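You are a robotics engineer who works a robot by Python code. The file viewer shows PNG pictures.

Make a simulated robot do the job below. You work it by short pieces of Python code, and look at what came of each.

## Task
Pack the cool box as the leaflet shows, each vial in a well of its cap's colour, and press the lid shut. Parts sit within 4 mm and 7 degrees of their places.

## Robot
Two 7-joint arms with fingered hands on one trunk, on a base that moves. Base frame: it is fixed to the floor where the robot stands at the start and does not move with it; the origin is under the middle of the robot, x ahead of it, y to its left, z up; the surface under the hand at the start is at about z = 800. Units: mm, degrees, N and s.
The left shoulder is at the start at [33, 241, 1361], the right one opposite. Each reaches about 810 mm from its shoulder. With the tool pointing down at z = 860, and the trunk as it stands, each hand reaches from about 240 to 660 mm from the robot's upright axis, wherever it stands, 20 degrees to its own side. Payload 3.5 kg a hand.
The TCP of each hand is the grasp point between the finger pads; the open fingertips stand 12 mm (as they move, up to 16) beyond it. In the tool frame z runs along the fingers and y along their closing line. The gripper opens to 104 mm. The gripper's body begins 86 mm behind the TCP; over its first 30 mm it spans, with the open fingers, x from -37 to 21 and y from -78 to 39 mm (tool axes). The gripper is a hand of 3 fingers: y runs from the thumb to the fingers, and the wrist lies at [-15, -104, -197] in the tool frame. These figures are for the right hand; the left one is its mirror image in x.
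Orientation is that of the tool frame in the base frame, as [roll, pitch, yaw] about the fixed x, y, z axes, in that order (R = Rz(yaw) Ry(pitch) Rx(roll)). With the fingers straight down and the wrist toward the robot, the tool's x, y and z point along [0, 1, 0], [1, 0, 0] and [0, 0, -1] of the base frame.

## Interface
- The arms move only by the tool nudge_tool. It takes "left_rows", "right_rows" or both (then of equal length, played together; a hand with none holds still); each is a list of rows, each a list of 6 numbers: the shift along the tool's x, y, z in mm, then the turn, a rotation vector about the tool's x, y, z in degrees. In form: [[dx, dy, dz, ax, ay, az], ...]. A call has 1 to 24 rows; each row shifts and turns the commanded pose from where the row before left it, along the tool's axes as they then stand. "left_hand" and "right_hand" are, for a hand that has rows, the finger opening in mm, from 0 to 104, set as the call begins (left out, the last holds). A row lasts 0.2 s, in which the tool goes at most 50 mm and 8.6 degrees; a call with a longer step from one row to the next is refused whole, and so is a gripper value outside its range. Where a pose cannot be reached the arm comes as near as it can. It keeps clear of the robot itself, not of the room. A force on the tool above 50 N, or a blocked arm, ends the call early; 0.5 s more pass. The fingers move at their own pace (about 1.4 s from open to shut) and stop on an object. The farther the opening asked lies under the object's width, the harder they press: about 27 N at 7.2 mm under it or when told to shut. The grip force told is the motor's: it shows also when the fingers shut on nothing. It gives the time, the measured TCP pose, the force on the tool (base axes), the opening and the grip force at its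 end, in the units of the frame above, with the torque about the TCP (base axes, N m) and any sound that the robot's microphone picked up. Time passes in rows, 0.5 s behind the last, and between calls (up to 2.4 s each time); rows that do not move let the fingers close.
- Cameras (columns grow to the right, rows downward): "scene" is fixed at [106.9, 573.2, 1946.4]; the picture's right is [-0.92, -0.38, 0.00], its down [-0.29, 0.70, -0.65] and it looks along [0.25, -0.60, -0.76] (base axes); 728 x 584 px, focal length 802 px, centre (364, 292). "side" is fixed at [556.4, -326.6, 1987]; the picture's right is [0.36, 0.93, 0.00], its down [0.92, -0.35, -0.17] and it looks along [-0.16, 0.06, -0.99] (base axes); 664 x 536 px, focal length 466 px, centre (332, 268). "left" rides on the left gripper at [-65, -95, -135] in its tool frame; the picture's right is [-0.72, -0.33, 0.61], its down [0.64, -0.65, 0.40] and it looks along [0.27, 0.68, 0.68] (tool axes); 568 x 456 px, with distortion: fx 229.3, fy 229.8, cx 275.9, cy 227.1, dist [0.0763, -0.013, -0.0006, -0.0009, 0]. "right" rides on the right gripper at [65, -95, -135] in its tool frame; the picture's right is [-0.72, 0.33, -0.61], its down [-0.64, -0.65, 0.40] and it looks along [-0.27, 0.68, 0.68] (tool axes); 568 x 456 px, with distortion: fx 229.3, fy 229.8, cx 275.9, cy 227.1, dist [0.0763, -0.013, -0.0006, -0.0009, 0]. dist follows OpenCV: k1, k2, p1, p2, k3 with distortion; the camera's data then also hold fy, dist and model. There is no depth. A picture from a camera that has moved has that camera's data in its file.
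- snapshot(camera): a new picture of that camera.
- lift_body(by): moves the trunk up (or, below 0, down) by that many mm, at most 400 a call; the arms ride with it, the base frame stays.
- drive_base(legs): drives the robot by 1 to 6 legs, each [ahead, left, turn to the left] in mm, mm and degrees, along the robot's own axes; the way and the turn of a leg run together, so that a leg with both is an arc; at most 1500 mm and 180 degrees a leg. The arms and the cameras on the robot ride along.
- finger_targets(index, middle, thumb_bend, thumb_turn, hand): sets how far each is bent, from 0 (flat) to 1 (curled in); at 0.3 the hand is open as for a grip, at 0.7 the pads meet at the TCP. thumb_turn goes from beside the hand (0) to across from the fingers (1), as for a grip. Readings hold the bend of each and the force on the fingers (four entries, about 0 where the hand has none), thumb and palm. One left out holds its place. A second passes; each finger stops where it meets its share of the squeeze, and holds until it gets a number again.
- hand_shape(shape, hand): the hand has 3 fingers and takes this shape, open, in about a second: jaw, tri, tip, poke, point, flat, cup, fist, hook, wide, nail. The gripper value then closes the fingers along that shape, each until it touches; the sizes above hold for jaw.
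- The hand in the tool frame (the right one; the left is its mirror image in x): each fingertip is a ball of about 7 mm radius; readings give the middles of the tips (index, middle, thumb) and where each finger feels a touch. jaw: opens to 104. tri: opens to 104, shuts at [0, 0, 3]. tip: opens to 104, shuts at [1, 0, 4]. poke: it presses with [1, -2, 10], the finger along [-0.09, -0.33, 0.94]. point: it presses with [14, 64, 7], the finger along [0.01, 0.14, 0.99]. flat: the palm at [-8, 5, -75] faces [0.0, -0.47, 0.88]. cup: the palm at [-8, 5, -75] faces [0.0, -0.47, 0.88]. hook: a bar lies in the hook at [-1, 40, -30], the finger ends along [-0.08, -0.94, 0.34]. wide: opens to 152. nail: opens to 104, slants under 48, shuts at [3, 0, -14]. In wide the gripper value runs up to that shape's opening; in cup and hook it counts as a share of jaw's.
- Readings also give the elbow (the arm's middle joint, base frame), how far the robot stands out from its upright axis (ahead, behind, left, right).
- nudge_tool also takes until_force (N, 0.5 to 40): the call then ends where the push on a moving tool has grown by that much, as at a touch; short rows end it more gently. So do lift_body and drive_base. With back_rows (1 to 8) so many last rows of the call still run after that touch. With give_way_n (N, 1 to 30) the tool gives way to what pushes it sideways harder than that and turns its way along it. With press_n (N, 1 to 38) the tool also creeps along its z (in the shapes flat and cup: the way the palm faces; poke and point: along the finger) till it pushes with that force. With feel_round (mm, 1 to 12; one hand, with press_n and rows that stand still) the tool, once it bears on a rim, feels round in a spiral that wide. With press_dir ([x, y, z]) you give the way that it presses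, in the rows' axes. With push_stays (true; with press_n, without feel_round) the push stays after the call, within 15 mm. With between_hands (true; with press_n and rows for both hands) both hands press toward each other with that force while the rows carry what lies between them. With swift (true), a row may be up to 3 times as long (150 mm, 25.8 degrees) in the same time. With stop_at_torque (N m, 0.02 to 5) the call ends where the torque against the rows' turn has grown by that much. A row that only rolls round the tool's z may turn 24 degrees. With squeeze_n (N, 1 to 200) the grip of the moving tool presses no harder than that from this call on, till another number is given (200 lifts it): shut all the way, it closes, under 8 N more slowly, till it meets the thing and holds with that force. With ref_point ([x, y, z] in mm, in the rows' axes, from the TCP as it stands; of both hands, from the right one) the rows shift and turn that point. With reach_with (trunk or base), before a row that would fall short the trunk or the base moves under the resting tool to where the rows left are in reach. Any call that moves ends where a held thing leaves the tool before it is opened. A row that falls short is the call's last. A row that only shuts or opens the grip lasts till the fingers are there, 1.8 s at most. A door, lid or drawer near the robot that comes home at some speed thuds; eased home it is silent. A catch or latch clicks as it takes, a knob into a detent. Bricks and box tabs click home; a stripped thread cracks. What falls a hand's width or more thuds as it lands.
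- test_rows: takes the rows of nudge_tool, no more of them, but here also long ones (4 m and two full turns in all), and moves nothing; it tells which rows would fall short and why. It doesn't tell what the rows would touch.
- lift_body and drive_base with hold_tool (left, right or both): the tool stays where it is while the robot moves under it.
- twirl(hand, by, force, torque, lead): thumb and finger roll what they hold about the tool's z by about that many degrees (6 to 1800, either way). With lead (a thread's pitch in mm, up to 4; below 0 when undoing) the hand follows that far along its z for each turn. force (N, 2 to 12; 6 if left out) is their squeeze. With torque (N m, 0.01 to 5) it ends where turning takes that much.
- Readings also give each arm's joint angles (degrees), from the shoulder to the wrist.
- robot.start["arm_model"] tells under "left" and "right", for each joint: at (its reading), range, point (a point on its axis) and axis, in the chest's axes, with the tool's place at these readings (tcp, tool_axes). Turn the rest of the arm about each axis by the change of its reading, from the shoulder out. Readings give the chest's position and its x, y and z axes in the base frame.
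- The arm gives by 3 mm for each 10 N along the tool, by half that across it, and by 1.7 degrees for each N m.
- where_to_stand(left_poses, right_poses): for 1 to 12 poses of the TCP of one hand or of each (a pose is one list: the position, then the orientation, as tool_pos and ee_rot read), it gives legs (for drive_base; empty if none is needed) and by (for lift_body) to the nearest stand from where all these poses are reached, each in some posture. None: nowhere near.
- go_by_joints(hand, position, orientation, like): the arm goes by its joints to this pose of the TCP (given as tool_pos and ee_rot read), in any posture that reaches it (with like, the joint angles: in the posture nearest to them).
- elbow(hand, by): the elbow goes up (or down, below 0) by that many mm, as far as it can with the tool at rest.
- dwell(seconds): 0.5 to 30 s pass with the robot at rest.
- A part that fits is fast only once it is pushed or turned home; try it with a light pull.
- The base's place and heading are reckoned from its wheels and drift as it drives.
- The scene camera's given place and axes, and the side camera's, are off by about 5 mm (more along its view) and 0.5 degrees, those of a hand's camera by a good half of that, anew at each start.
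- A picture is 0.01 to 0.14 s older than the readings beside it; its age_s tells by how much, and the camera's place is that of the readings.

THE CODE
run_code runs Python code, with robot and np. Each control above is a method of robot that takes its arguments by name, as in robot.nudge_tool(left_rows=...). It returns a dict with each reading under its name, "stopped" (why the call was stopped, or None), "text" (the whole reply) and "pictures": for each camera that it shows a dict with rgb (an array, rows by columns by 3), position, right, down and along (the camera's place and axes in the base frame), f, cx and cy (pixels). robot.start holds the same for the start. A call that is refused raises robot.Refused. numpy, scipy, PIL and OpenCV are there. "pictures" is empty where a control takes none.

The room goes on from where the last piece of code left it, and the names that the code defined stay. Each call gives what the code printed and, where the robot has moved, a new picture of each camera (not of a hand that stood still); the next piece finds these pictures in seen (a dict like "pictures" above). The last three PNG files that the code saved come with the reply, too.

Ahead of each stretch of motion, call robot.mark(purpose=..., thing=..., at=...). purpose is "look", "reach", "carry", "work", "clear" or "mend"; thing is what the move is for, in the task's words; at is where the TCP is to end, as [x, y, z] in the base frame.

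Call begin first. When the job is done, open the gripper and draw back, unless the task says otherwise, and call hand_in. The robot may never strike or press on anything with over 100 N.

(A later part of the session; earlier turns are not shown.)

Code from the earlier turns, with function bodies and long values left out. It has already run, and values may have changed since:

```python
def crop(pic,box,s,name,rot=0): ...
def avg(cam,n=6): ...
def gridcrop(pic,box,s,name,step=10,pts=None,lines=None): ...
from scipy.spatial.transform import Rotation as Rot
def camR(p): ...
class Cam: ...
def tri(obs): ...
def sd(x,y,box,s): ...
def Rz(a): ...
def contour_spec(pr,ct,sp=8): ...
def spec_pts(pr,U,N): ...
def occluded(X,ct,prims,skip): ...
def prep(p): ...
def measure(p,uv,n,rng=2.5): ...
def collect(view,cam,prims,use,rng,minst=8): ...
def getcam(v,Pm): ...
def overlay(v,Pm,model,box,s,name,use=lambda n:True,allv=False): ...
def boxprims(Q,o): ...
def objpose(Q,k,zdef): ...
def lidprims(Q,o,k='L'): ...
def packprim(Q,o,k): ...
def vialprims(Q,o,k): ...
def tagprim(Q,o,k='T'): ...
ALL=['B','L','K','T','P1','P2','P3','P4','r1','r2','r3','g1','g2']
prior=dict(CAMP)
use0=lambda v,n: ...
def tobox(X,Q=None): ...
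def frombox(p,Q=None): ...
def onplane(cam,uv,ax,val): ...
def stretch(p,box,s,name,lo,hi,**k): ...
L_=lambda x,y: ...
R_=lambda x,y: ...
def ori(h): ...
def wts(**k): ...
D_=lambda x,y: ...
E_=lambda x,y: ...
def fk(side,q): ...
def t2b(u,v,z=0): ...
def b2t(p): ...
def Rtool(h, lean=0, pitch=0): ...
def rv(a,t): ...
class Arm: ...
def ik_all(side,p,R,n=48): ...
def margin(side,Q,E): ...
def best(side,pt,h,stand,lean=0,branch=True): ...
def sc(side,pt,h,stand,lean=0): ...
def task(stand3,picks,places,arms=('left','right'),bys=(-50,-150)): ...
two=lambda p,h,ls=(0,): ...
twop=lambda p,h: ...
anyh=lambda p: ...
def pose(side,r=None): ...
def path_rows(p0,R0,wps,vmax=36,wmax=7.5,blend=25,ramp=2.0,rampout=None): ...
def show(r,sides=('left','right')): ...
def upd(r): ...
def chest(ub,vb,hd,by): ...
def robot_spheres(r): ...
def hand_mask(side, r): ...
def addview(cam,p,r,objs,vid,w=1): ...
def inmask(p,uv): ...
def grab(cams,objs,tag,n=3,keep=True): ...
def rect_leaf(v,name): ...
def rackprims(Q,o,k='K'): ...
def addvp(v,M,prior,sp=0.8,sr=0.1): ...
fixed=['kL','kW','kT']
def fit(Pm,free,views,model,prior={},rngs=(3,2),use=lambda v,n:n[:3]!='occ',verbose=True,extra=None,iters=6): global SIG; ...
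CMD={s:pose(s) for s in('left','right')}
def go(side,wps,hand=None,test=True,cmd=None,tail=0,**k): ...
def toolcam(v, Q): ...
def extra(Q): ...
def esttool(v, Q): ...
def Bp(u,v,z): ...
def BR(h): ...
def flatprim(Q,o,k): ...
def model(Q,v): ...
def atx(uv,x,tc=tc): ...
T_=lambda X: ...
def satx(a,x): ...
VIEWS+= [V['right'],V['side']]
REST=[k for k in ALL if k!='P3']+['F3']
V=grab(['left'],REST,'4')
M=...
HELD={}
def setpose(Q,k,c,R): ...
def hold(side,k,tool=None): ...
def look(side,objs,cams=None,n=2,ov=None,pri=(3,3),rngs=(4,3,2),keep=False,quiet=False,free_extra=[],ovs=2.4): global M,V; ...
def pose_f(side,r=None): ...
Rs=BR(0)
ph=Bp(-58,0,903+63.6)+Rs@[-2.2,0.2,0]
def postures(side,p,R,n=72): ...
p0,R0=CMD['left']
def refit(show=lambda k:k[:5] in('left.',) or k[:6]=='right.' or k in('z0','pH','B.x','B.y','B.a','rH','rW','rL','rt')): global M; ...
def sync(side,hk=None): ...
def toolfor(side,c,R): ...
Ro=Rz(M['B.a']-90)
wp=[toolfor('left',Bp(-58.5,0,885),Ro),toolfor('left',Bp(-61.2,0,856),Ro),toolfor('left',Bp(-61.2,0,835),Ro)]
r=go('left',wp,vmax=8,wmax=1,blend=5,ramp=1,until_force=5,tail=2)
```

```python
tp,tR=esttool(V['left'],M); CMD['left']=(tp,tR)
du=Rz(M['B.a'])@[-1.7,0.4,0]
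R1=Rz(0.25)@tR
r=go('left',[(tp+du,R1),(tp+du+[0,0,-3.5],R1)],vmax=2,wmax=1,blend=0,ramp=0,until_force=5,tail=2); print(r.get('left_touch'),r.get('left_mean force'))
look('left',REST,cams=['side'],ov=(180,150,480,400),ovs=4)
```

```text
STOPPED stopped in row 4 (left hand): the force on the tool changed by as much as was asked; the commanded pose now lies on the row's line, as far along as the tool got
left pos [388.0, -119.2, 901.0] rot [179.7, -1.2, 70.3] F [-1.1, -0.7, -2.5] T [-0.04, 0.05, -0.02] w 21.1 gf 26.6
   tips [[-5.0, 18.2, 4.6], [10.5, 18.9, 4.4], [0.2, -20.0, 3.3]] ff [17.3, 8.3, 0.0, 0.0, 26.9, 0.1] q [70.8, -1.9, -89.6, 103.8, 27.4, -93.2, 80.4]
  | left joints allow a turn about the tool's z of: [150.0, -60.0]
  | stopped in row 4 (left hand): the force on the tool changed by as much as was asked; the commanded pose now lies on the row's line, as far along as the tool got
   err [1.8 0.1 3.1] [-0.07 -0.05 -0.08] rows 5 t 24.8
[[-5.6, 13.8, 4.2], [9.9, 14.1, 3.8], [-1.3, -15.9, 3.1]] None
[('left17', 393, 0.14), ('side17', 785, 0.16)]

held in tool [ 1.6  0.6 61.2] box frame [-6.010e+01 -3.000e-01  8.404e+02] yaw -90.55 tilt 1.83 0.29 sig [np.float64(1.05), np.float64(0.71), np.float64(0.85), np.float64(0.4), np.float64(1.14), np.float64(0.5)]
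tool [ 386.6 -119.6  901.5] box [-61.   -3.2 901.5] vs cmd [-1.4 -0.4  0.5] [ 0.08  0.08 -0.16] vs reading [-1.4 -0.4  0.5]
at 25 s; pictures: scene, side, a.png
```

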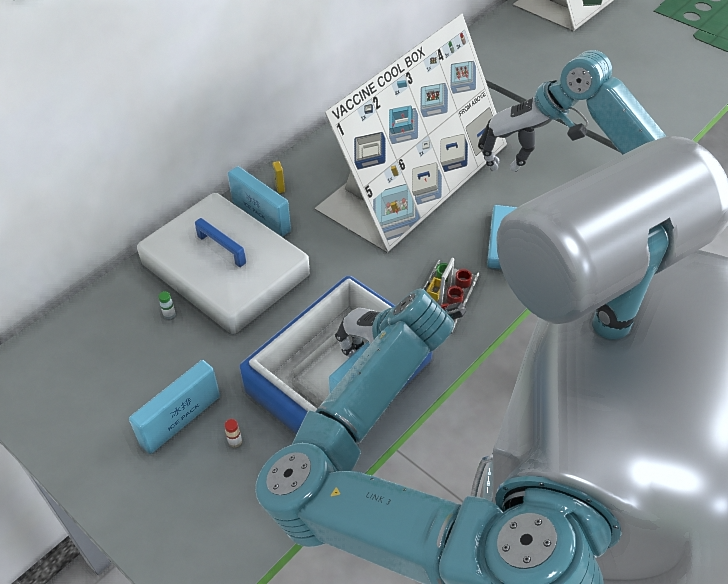

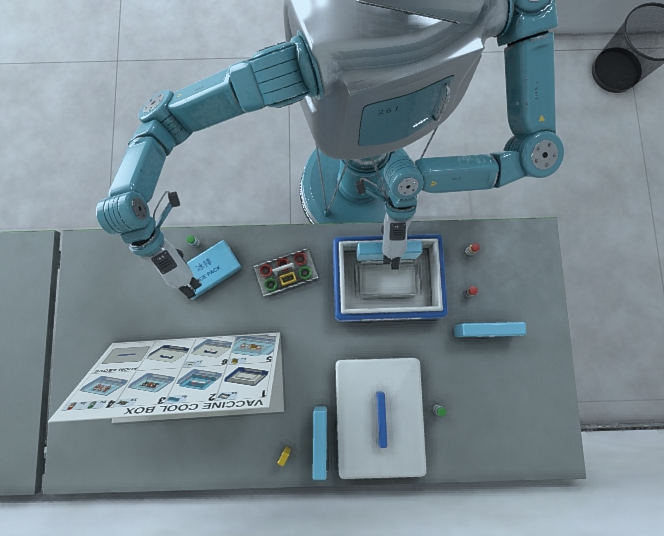

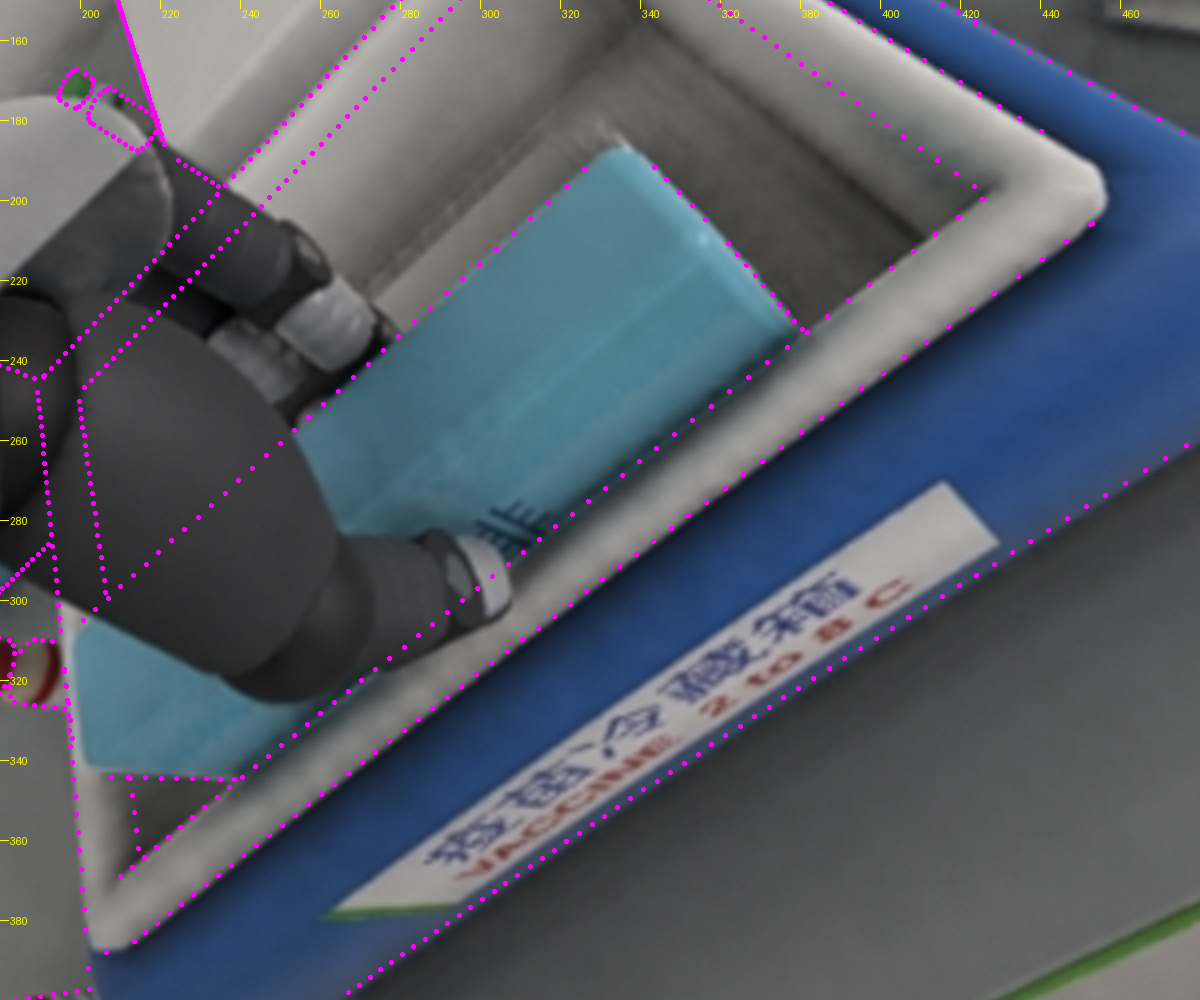

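```python
tp,tR=esttool(V['left'],M); CMD['left']=(tp,tR)
r=go('left',[(tp+[0,0,0.8],tR)],hand=0,squeeze_n=1.2,tail=4); print(r.get('left_touch'),r.get('left_mean force'))
gridcrop(r['pictures']['left'],(180,150,480,400),4,'a.png')
```

```text
left pos [387.6, -119.9, 901.9] rot [179.6, -1.2, 70.3] F [-0.8, -0.3, -1.8] T [-0.01, -0.04, 0.01] w 24.2 gf 2.3
   tips [[-5.1, 19.0, 3.9], [11.1, 18.9, 4.9], [0.4, -22.6, 3.1]] ff [2.2, 0.7, 0.0, 0.1, 2.7, 0.1] q [70.8, -1.9, -89.5, 103.9, 27.4, -93.4, 80.4]
  | left joints allow a turn about the tool's z of: [150.0, -60.0]
   err [ 1.  -0.3 -0.4] [-0.12 -0.17  0.16] rows 5 t 26.3
[[-5.5, 13.3, 4.5], [11.5, 13.5, 3.9], [-0.1, -17.2, 3.2]] [0.49, -0.12, -2.93]
Traceback (most recent call last):
  File "code38", line 4, in <module>
    gridcrop(r['pictures']['left'],(180,150,480,400),4,'a.png')
             ~~~~~~~~~~~~~^^^^^^^^
KeyError: 'left'
at 26 s; pictures: scene, left, side
```

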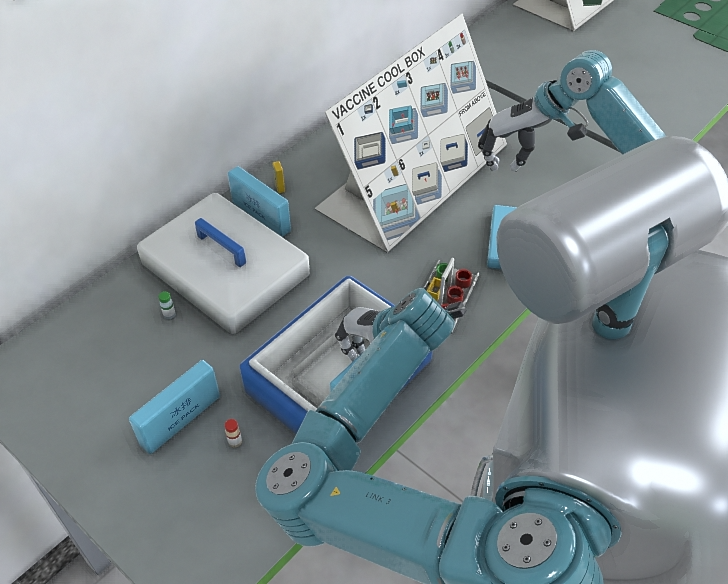

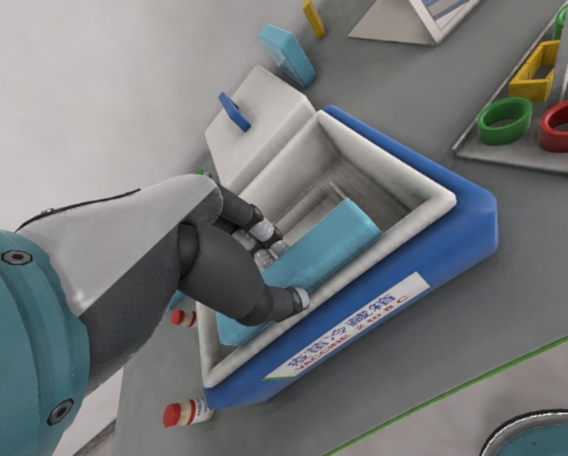

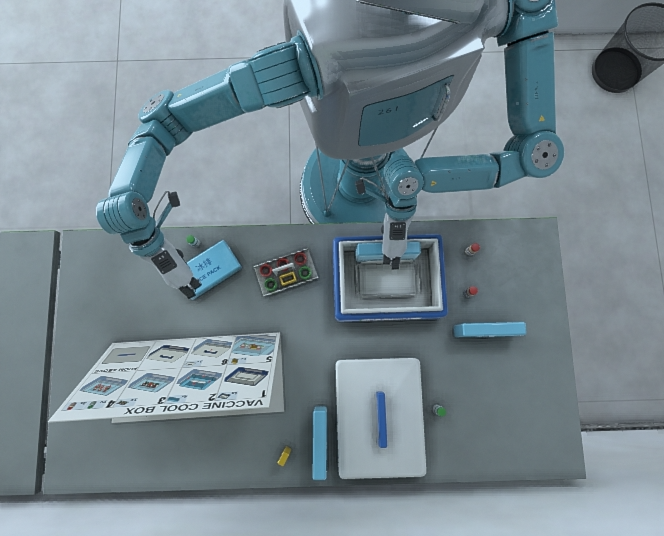

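```python
del HELD['left']
def place(k,u,v,z,yaw):
    c=Bp(u,v,z); M.update({k+'.x':c[0],k+'.y':c[1],k+'.z':z,k+'.a':M['B.a']+yaw,k+'.rx':0.,k+'.ry':0.})
    for a in('rx','ry'): prior[k+'.'+a]=(0,2.)
    return [k+'.'+a for a in('x','y','z','a','rx','ry')]
def rep(k): 
    c,R=objpose(M,k,M['z0']); print(k,'box',tobox(c).round(1),'yaw %.2f tilt %.2f %.2f'%(M.get(k+'.a',0)-M['B.a'],M.get(k+'.rx',0),M.get(k+'.ry',0)))
fe=place('PN',-61,0,820,-90); REST.append('PN')
look('left',REST,cams=['side','scene'],ov=(180,150,480,400),ovs=4,free_extra=fe,rngs=(5,3,2)); rep('PN')
r=upd(robot.dwell(seconds=0.5)) if False else None
```

```text
[('left18', 416, 0.16), ('side18', 788, 0.16), ('scene18', 485, 0.12)]
PN.x 386.55±1.06; PN.y -118.15±0.99; PN.z 821.77±1.05; PN.a -109.08±0.44; PN.rx 0.25±1.08; PN.ry -0.13±0.66
tool [ 386.6 -120.   903. ] box [-60.8  -3.5 903. ] vs cmd [ 0.  -0.4  0.7] [-0.03 -0.1  -0.01] vs reading [-1.  -0.1  1.1]
PN box [-61.5  -1.8 821.8] yaw -90.04 tilt 0.25 -0.13
at 26 s; pictures: a.png
```

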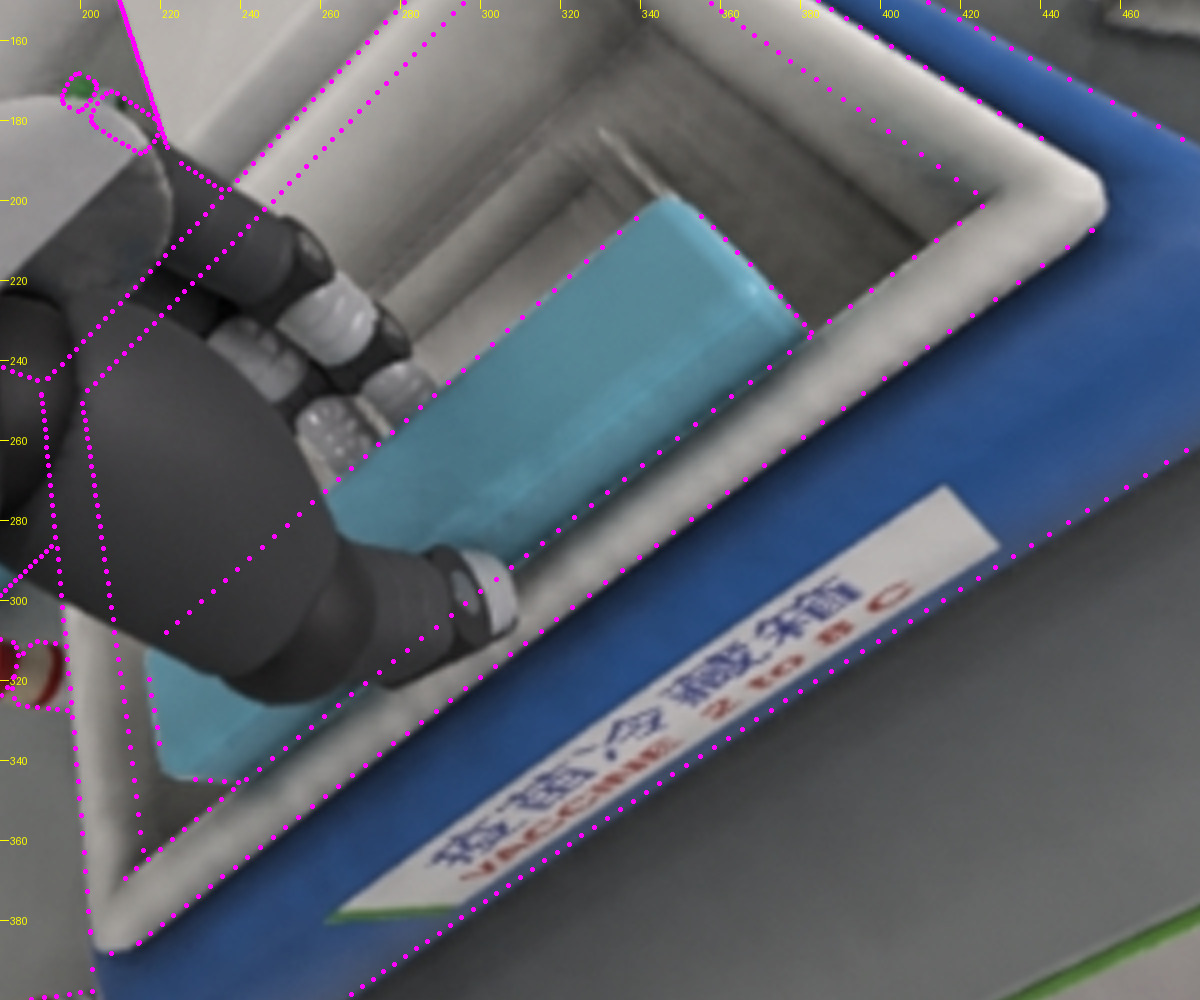

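```python
tp,tR=esttool(V['left'],M); CMD['left']=(tp,tR)
r=go('left',[(tp+Rz(M['B.a'])@[0,1.8,0],tR)],hand=0,squeeze_n=4,tail=1)
p0,R0=CMD['left']
Rg=Rtool(M['P2.a']-90); pg=np.array([M['P2.x'],M['P2.y'],M['z0']+84.5-17])+Rg@[-1.5,0.5,0]
print(pg)
robot.mark(purpose='clear',thing='ice pack',at=(p0+[0,0,35]).round().tolist())
r=go('left',[(p0+[0,0,4],R0)],hand=50,squeeze_n=200,tail=1)
robot.mark(purpose='reach',thing='ice pack',at=pg.round().tolist())
r=go('left',[(p0+[0,0,48],R0),(pg+[0,0,70],Rg),(pg,Rg)],hand=54,vmax=34,blend=20)
look('left',REST,cams=['side','scene'],ov=True,free_extra=fe,keep=True); rep('PN')
```

```text
left pos [387.6, -119.4, 903.3] rot [179.6, -1.2, 70.3] F [-1.1, 0.0, -1.3] T [-0.01, -0.01, -0.01] w 23.4 gf 3.9
   tips [[-5.1, 19.0, 3.9], [11.1, 18.9, 4.9], [0.1, -21.8, 2.3]] ff [3.4, 1.0, 0.0, 0.0, 4.6, 0.1] q [70.8, -1.7, -89.5, 104.1, 27.4, -93.3, 80.3]
  | left joints allow a turn about the tool's z of: [150.0, -60.0]
   err [ 0.4 -1.1  0.3] [-0.09 -0.07  0.17] rows 2 t 26.9
[650.90937033  43.99912387 867.68178083]
left pos [387.1, -118.3, 906.1] rot [179.6, -1.2, 70.3] F [0.0, 0.4, -0.3] T [-0.04, 0.0, 0.0] w 31.6 gf 0.1
   tips [[-6.9, 24.1, 4.8], [11.1, 23.8, 3.1], [0.6, -26.6, 3.9]] ff [0.0, 0.0, 0.0, 0.0, 0.0, 0.0] q [71.1, -1.7, -89.0, 104.5, 27.8, -93.8, 80.2]
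  | left joints allow a turn about the tool's z of: [150.0, -60.0]
   err [-0.1  0.  -0.9] [-0.09 -0.07  0.17] rows 2 t 27.8
left pos [650.4, 45.2, 867.1] rot [179.9, -0.1, 70.5] F [0.0, 0.1, 0.0] T [-0.02, 0.01, 0.02] w 53.6 gf 0.0
   tips [[-6.2, 33.9, 5.0], [10.9, 33.6, 3.8], [0.3, -34.6, 4.4]] ff [0.1, 0.1, 0.0, 0.0, 0.1, 0.0] q [74.9, 11.4, -78.0, 58.3, 48.0, -52.3, 33.7]
  | left joints allow a turn about the tool's z of: [40.0, -60.0]
   err [-0.5  1.2 -0.6] [ 0.06 -0.13  0.03] rows 15 t 31.6
[('left19', 156, 0.33), ('side19', 786, 0.18), ('scene19', 567, 0.14)]
PN.x 385.19±0.84; PN.y -113.86±0.99; PN.z 830.20±0.71; PN.a -109.10±0.32; PN.rx 1.50±0.78; PN.ry -0.54±0.72
tool [650.4  45.  865.2] box [134.7 238.5 865.2] vs cmd [-0.5  1.  -2.5] [ 0.14 -0.17 -0.09] vs reading [-0.  -0.2 -1.9]
PN box [-64.1   1.8 830.2] yaw -90.07 tilt 1.50 -0.54
at 32 s; pictures: scene, left, side, a.png
```

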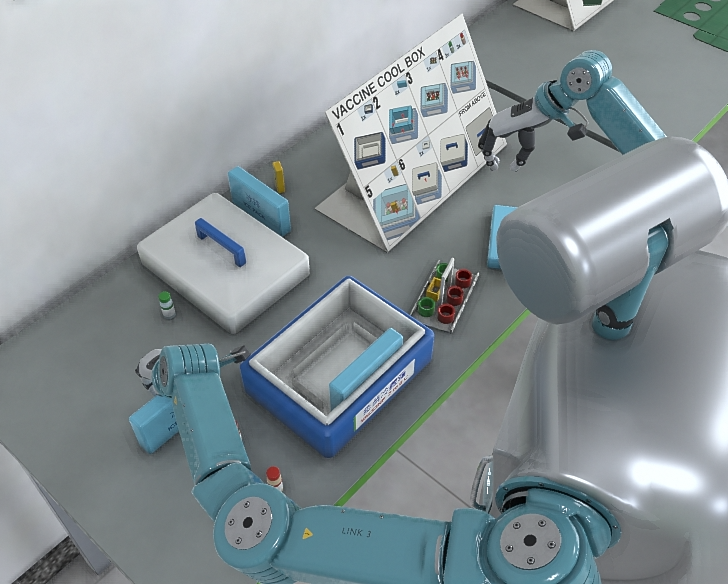

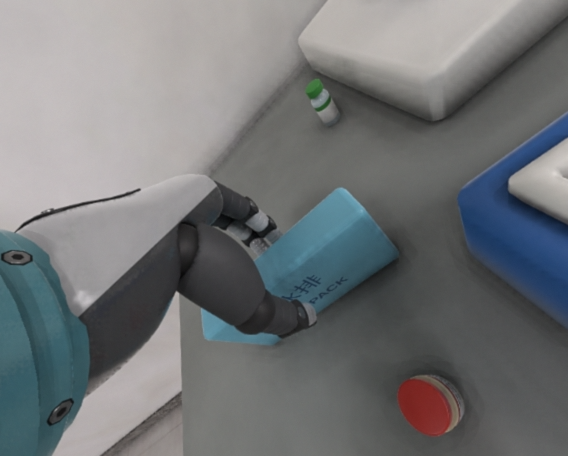

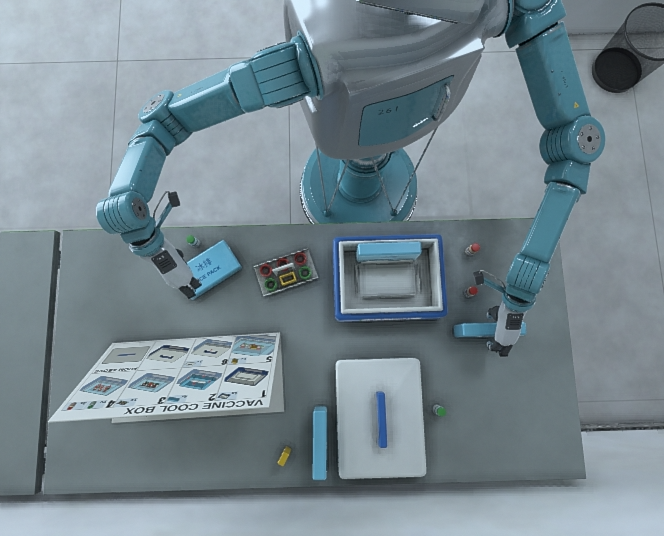

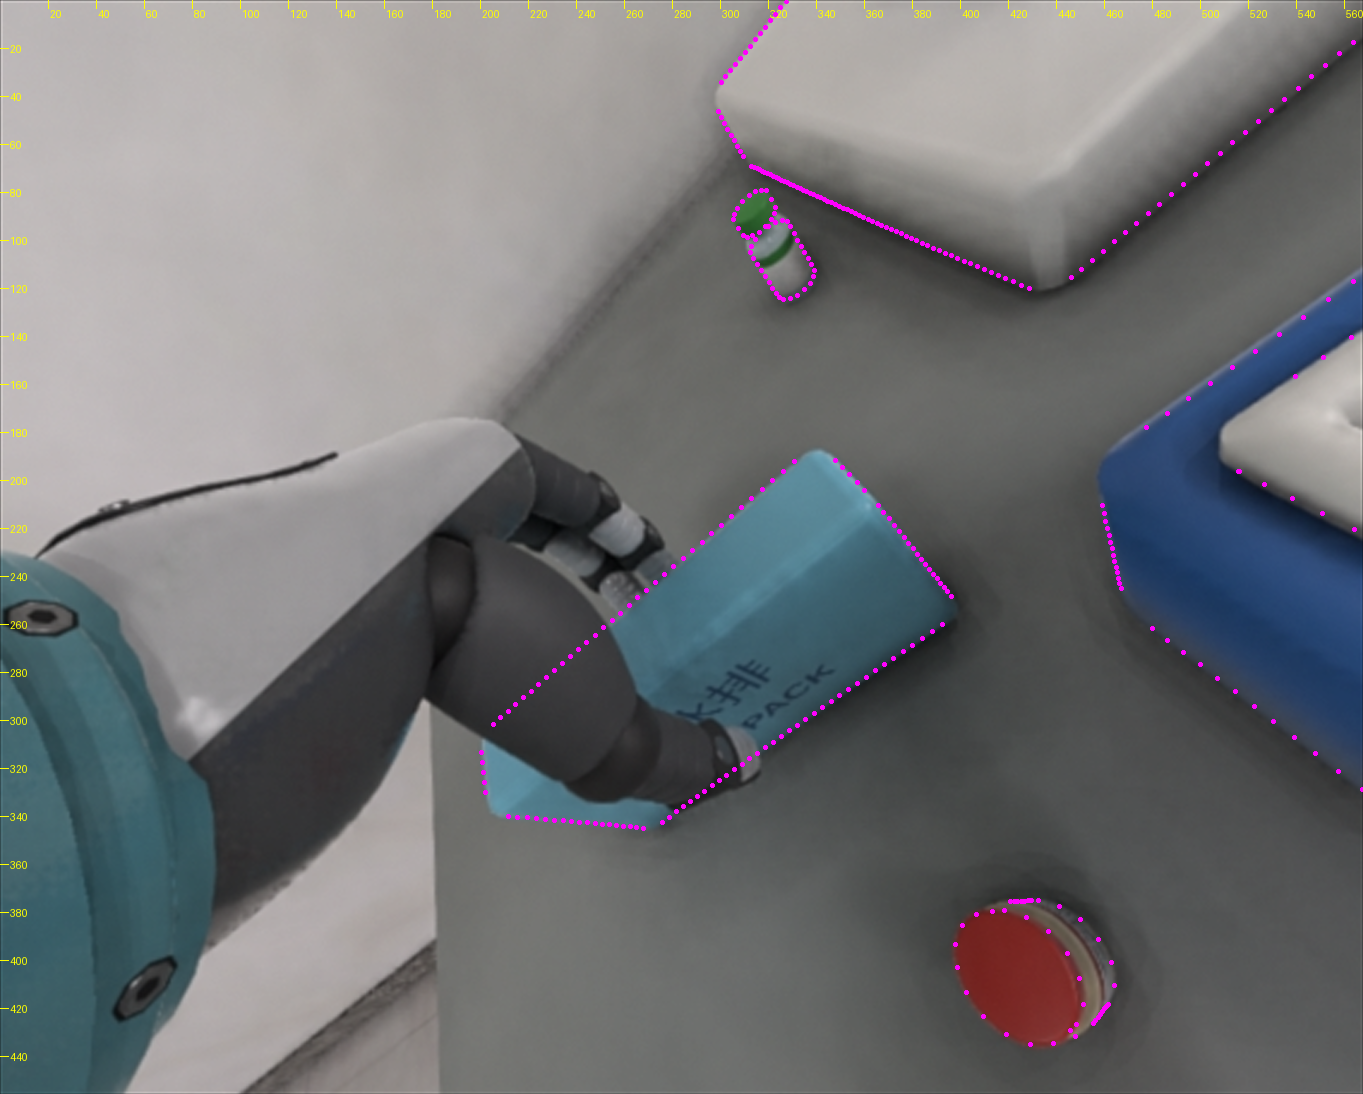

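```python
_boxprims=boxprims
def boxprims(Q,o):
    _boxprims(Q,o); R=Rz(Q['B.a']); c=np.array([Q['B.x'],Q['B.y'],Q['z0']+32])
    for s in(-1,1):
        o['occribx%d'%s]=('box',c+R@[s*43.2,0,0],R,(1.2,67,13),0.3)
        o['occriby%d'%s]=('box',c+R@[0,s*76.5,0],R,(36,1.2,13),0.3)
def packprim(Q,o,k):
    c,R=objpose(Q,k,Q['z0']); o[k]=('box',c+R@[0,0,Q['pH']/2],R,(Q['pL']/2,Q['pW']/2,Q['pH']/2),Q['pr'],'nobot' if k[1] in 'NFLR' else '')
fe=place('PN',-61.3,0,821,-90)
M=fit(M,fe,[V['side'],V['scene']],model,prior,rngs=(2.5,2)); rep('PN')
overlay(V['scene'],M,model,(280,290,440,440),8,'a.png',lambda n:n[:3]!='occ' or 'rib' in n)
overlay(V['side'],M,model,(330,230,450,325),10,'b.png',lambda n:n[:3]!='occ' or 'rib' in n)
```

```text
[('side19', 766, 0.17), ('scene19', 585, 0.15)]
PN.x 386.69±1.14; PN.y -116.38±1.17; PN.z 821.89±0.75; PN.a -108.87±0.33; PN.rx 0.14±1.01; PN.ry -0.13±0.74
PN box [-61.9  -0.  821.9] yaw -89.83 tilt 0.14 -0.13
at 32 s; pictures: a.png, b.png
```

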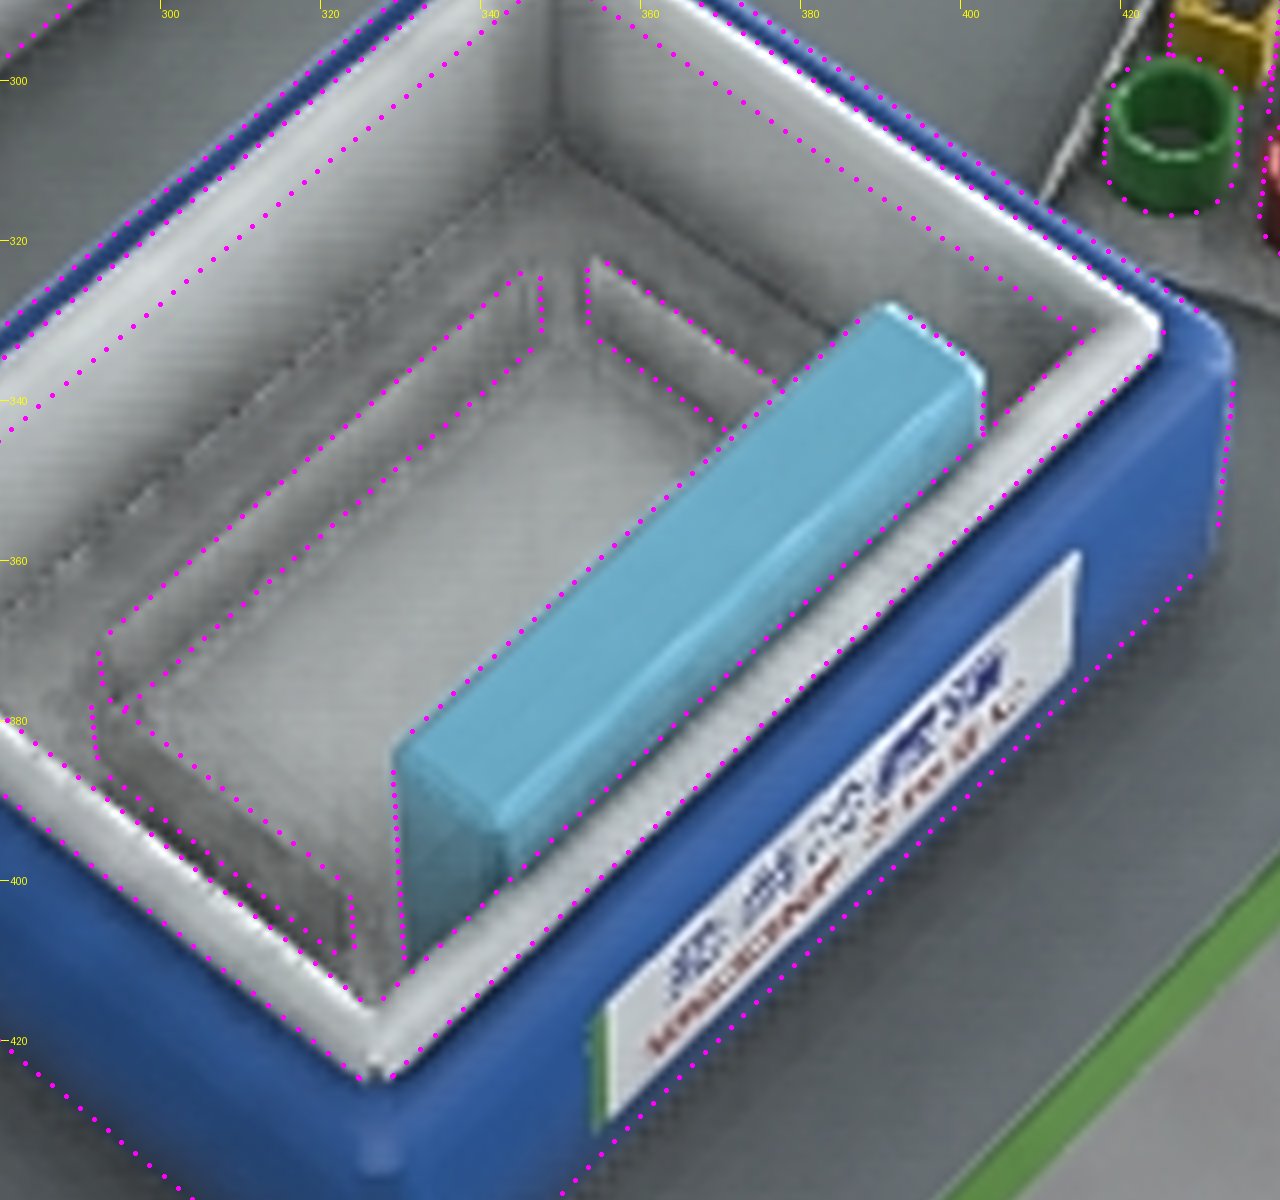

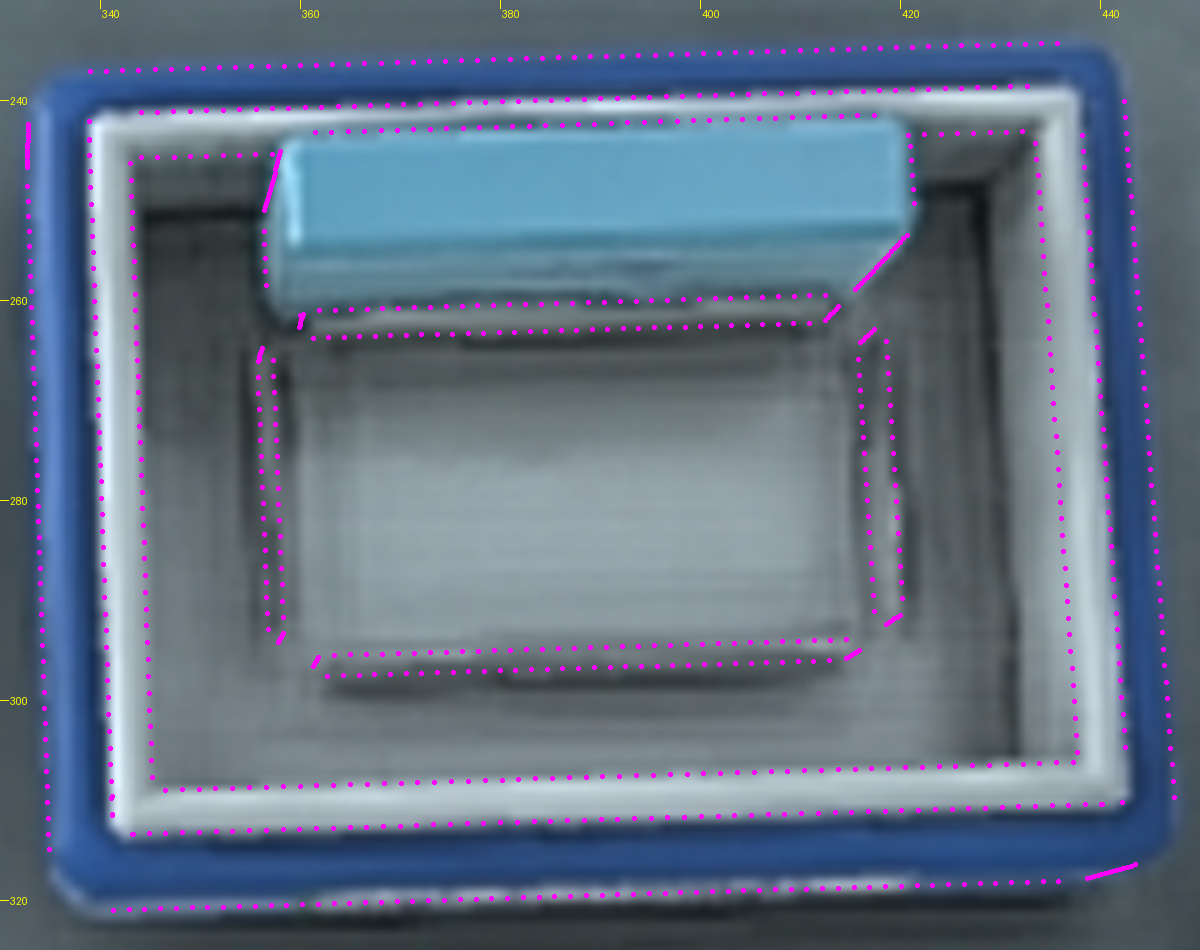

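```python
_cs=contour_spec
CH=set()
def contour_spec(pr,ct,sp=8):
    U,N,T=_cs(pr,ct,sp)
    if pr[0]=='box' and len(pr)>5 and 'cham' in pr[5] and len(N):
        i=abs(N).argmax(1); N2=np.zeros_like(N); N2[np.arange(len(N)),i]=np.sign(N[np.arange(len(N)),i]); N=N2
    return U,N,T
_model2=model
def model(Q,v):
    o=_model2(Q,v)
    for n,pr in o.items():
        if pr[0]=='box' and (('B' in CH and n=='Bblue') or ('L' in CH and n[0]=='L') or ('P' in CH and n[0] in 'PF')):
            o[n]=pr[:5]+((pr[5] if len(pr)>5 else '')+'cham',)
    return o
prior['br']=(6,4); prior['lr']=(6,4); prior['pr']=(3,2)
VIEWS.append(V['scene'])
M0=dict(M)
def resid_by(names):
    out={n:[] for n in names}
    for v in VIEWS:
        if v['cam'] not in('left','right'): continue
        cam=getcam(v,M); pr=model(M,v)
        for o in collect(v,cam,pr,lambda n:n[:3]!='occ',2):
            for n in names:
                if o[0].startswith(n): out[n]+=list(((cam.proj(spec_pts(pr[o[0]],o[1],o[2]))-o[3])*o[4]).sum(1))
    print({n:(len(e),round(float(np.mean(np.minimum(np.abs(e),1))),3)) for n,e in out.items()})
sh=lambda k:k in('z0','pH','pW','pL','pr','br','lr','bW','bL','bH','lW','lL','lH','rH','rW','rL','rt','rr','B.x','B.y','PN.z')
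refit(sh); resid_by(['Bblue','Lbody','P','Bx','By']); Mr=dict(M)
CH.update('BLP'); M.update(br=6.,lr=4.,pr=2.5); refit(sh); refit(sh); resid_by(['Bblue','Lbody','P','Bx','By'])
```

```text
[('scene0', 708, 0.13), ('side0', 878, 0.16), ('left0', 415, 0.09), ('right0', 459, 0.14), ('left1', 340, 0.14), ('right1', 289, 0.15), ('scene1', 589, 0.12), ('right2', 184, 0.11), ('right3', 389, 0.16), ('side3', 830, 0.17), ('left4', 108, 0.19), ('left15', 480, 0.15), ('side15', 783, 0.18), ('left19', 157, 0.24), ('scene19', 539, 0.14)]
z0 800.74±0.95; pL 150.10±0.28; pW 30.15±0.20; pH 84.49±0.30; pr 5.05±0.38; B.x 444.81±0.60; B.y -136.72±0.47; bW 202.96±0.45; bL 269.22±0.42; bH 81.59±0.45; br 13.46±0.64; rW 173.37±0.41; rL 239.72±0.45; rH 87.17±0.55; rt 9.48±0.26; rr 1.00±0.87; lW 202.03±0.41; lL 267.01±0.55; lH 51.78±0.42; lr 5.73±0.67; PN.z 823.23±10.92
{'Bblue': (192, 0.407), 'Lbody': (485, 0.167), 'P': (628, 0.137), 'Bx': (125, 0.112), 'By': (100, 0.163)}
[('scene0', 731, 0.13), ('side0', 891, 0.18), ('left0', 443, 0.09), ('right0', 483, 0.15), ('left1', 347, 0.13), ('right1', 320, 0.15), ('scene1', 648, 0.12), ('right2', 185, 0.12), ('right3', 418, 0.15), ('side3', 843, 0.19), ('left4', 108, 0.18), ('left15', 491, 0.13), ('side15', 796, 0.2), ('left19', 157, 0.19), ('scene19', 575, 0.13)]
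z0 800.94±0.95; pL 149.80±0.27; pW 29.72±0.18; pH 84.29±0.28; pr 3.19±0.24; B.x 444.83±0.60; B.y -136.67±0.47; bW 201.22±0.37; bL 268.58±0.38; bH 80.99±0.31; br 7.88±0.28; rW 173.87±0.39; rL 240.11±0.44; rH 86.98±0.54; rt 9.86±0.24; rr 1.35±0.86; lW 201.48±0.37; lL 266.66±0.54; lH 51.36±0.38; lr 3.41±0.39; PN.z 826.46±11.01
[('scene0', 731, 0.13), ('side0', 891, 0.17), ('left0', 443, 0.09), ('right0', 500, 0.16), ('left1', 347, 0.12), ('right1', 319, 0.15), ('scene1', 647, 0.12), ('right2', 185, 0.12), ('right3', 418, 0.15), ('side3', 843, 0.19), ('left4', 108, 0.19), ('left15', 473, 0.13), ('side15', 797, 0.2), ('left19', 157, 0.19), ('scene19', 574, 0.12)]
z0 800.95±0.95; pL 149.79±0.27; pW 29.71±0.18; pH 84.27±0.28; pr 3.17±0.24; B.x 444.82±0.60; B.y -136.66±0.47; bW 201.26±0.38; bL 268.54±0.38; bH 80.96±0.32; br 7.90±0.29; rW 173.87±0.39; rL 240.07±0.44; rH 86.97±0.54; rt 9.85±0.24; rr 1.32±0.86; lW 201.46±0.37; lL 266.62±0.54; lH 51.35±0.38; lr 3.37±0.39; PN.z 826.49±11.01
{'Bblue': (297, 0.387), 'Lbody': (503, 0.171), 'P': (624, 0.143), 'Bx': (125, 0.111), 'By': (101, 0.169)}
at 32 s; pictures: none, as the robot has not moved
```

```python
CH.clear(); M=Mr
USE=lambda v,n:n[:3]!='occ' and n!='Bblue'
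fit.__defaults__=({},(3,2),USE,True,None,6)
fe=place('PN',-61.9,0,822.3,-90); prior['PN.z']=(822.3,0.7); VIEWS.append(V['side'])
fixed+=['bW','bL','bH','br']
refit(sh); rep('PN'); sync('left'); print(CMD['left'][0],tobox(CMD['left'][0]))
Rg=Rtool(M['P2.a']-90); pg=np.array([M['P2.x'],M['P2.y'],M['z0']+84.5-18])+Rg@[-1.5,0.5,0]; print(pg)
r=go('left',[(pg,Rg)],hand=0,tail=6); print(r.get('left_touch'))
hold('left','P2'); REST.remove('P2')
p0,R0=CMD['left']
Ro=Rz(M['B.a']+0.); 
ph,Rs=toolfor('left',Bp(0,92,912),Ro); print(tobox(ph),Rot.from_matrix(Rs).as_euler('xyz',degrees=True))
wp=[(p0+[0,0,45],R0),(p0+[-15,-8,105],Rtool(-35)),(ph+[0,0,8],Rs),(ph,Rs)]
go('left',wp,vmax=22,wmax=6,blend=25,ramp=3,test='only')
```

```text
[('scene0', 670, 0.13), ('side0', 764, 0.15), ('left0', 382, 0.09), ('right0', 440, 0.14), ('left1', 289, 0.1), ('right1', 287, 0.15), ('scene1', 576, 0.12), ('right2', 184, 0.11), ('right3', 389, 0.16), ('side3', 715, 0.16), ('left4', 108, 0.19), ('left15', 405, 0.11), ('side15', 684, 0.17), ('left19', 139, 0.22), ('scene19', 505, 0.13), ('side19', 651, 0.16)]
z0 800.73±0.71; pL 150.19±0.27; pW 30.23±0.19; pH 84.48±0.29; pr 5.17±0.37; B.x 445.03±0.56; B.y -136.70±0.47; rW 174.21±0.41; rL 240.50±0.45; rH 86.62±0.56; rt 10.06±0.27; rr 1.29±0.89; lW 202.23±0.38; lL 267.45±0.51; lH 51.57±0.41; lr 5.81±0.64; PN.z 822.34±0.61
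PN box [-6.200e+01 -1.000e-01  8.223e+02] yaw -89.82 tilt 0.16 -0.16
[650.24065623  44.50010587 865.53434392] [134.61733235 238.37744529 865.53434392]
[650.43819058  43.62911529 867.23461052]
left pos [649.8, 43.7, 866.9] rot [179.9, 0.7, 70.5] F [0.0, -1.7, 0.3] T [0.0, -0.01, -0.03] w 21.1 gf 27.9
   tips [[-5.7, 17.0, 4.0], [10.9, 17.3, 4.3], [0.4, -20.6, 3.2]] ff [15.9, 8.5, 0.0, 0.1, 24.6, 0.0] q [74.9, 11.4, -77.6, 58.1, 48.7, -52.1, 33.3]
  | left joints allow a turn about the tool's z of: [40.0, -60.0]
   err [-0.6  0.1 -0.3] [-0.69  0.14  0.07] rows 7 t 33.4
[[-4.9, 12.8, 4.3], [11.4, 13.8, 3.6], [-0.1, -16.6, 2.4]]
[ -1.5  91.5 978.5] [180.           0.         -19.10064912]
21 every row is in reach
left fingertips at the last pose, as now bent (base frame): [[464.0, -64.0, 976.0], [479.0, -70.0, 976.0], [482.0, -30.0, 977.0]]
at 33 s; pictures: scene, left, side
```

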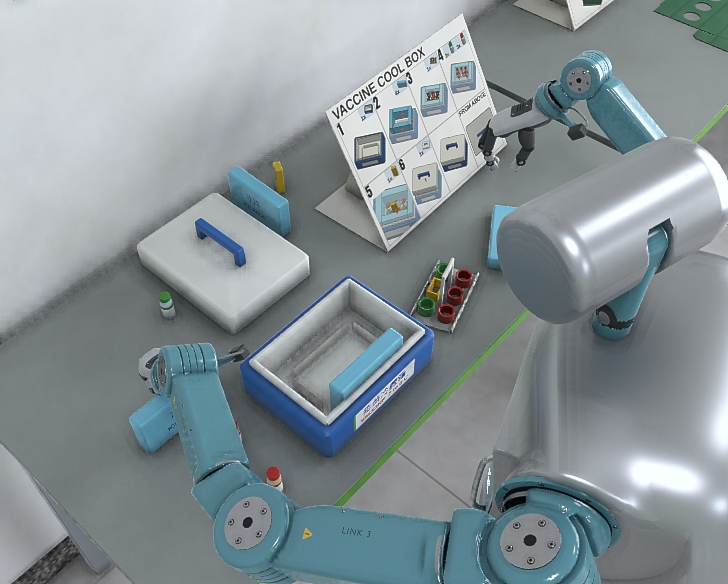

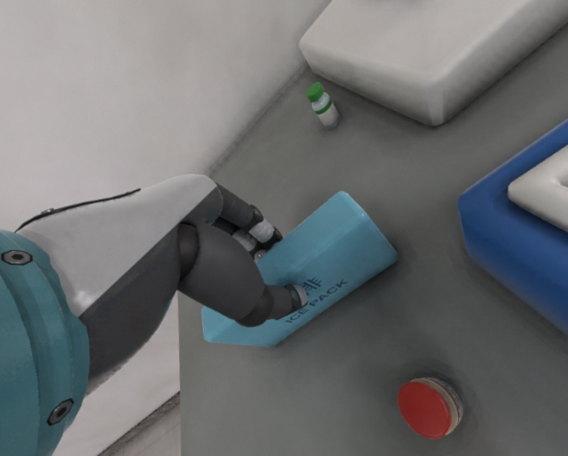

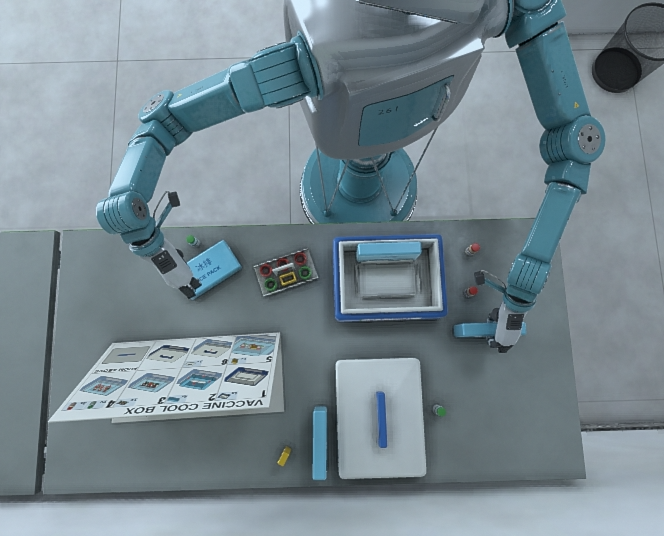

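```python
ph,Rs=toolfor('left',Bp(0,93.5,914),Ro)
wp=[(p0+[0,0,45],R0),(p0+[-15,-8,108],Rtool(-35)),(ph+[0,0,8],Rs),(ph,Rs)]
robot.mark(purpose='carry',thing='ice pack',at=Bp(0,94,902).round().tolist())
r=go('left',wp,vmax=22,wmax=6,blend=25,ramp=3); print(r.get('left_touch'))
look('left',REST,cams=['side','scene'],ov=True,keep=True)
```

```text
left pos [475.7, -48.4, 981.3] rot [179.5, 0.1, -19.1] F [0.4, -0.4, -3.6] T [0.04, -0.01, 0.04] w 21.0 gf 26.7
   tips [[-5.2, 16.9, 4.6], [10.1, 17.7, 4.2], [0.4, -20.6, 3.2]] ff [15.7, 8.0, 0.1, 0.0, 24.0, 0.0] q [80.7, 10.1, -69.6, 73.3, 98.1, -77.2, -51.3]
  | left joints allow a turn about the tool's z of: [50.0, -190.0]
   err [ 1.7 -0.1  0.8] [-0.44  0.26  0.  ] rows 21 t 38.0
[[-5.2, 12.8, 3.8], [10.0, 12.8, 4.2], [0.2, -17.4, 3.2]]
[('left20', 475, 0.2), ('side20', 604, 0.16), ('scene20', 414, 0.13)]

held in tool [ 0.4 -1.3 67.2] box frame [4.000e-01 9.420e+01 9.136e+02] yaw 0.24 tilt -0.35 1.02 sig [np.float64(0.28), np.float64(0.31), np.float64(0.55), np.float64(0.2), np.float64(0.34), np.float64(0.29)]
tool [475.4 -48.3 980.7] box [-2.000e-01  9.350e+01  9.807e+02] vs cmd [1.4 0.  0.2] [-0.51 -0.02 -0.12] vs reading [-0.3  0.1 -0.6]
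at 38 s; pictures: scene, left, side, a.png
```

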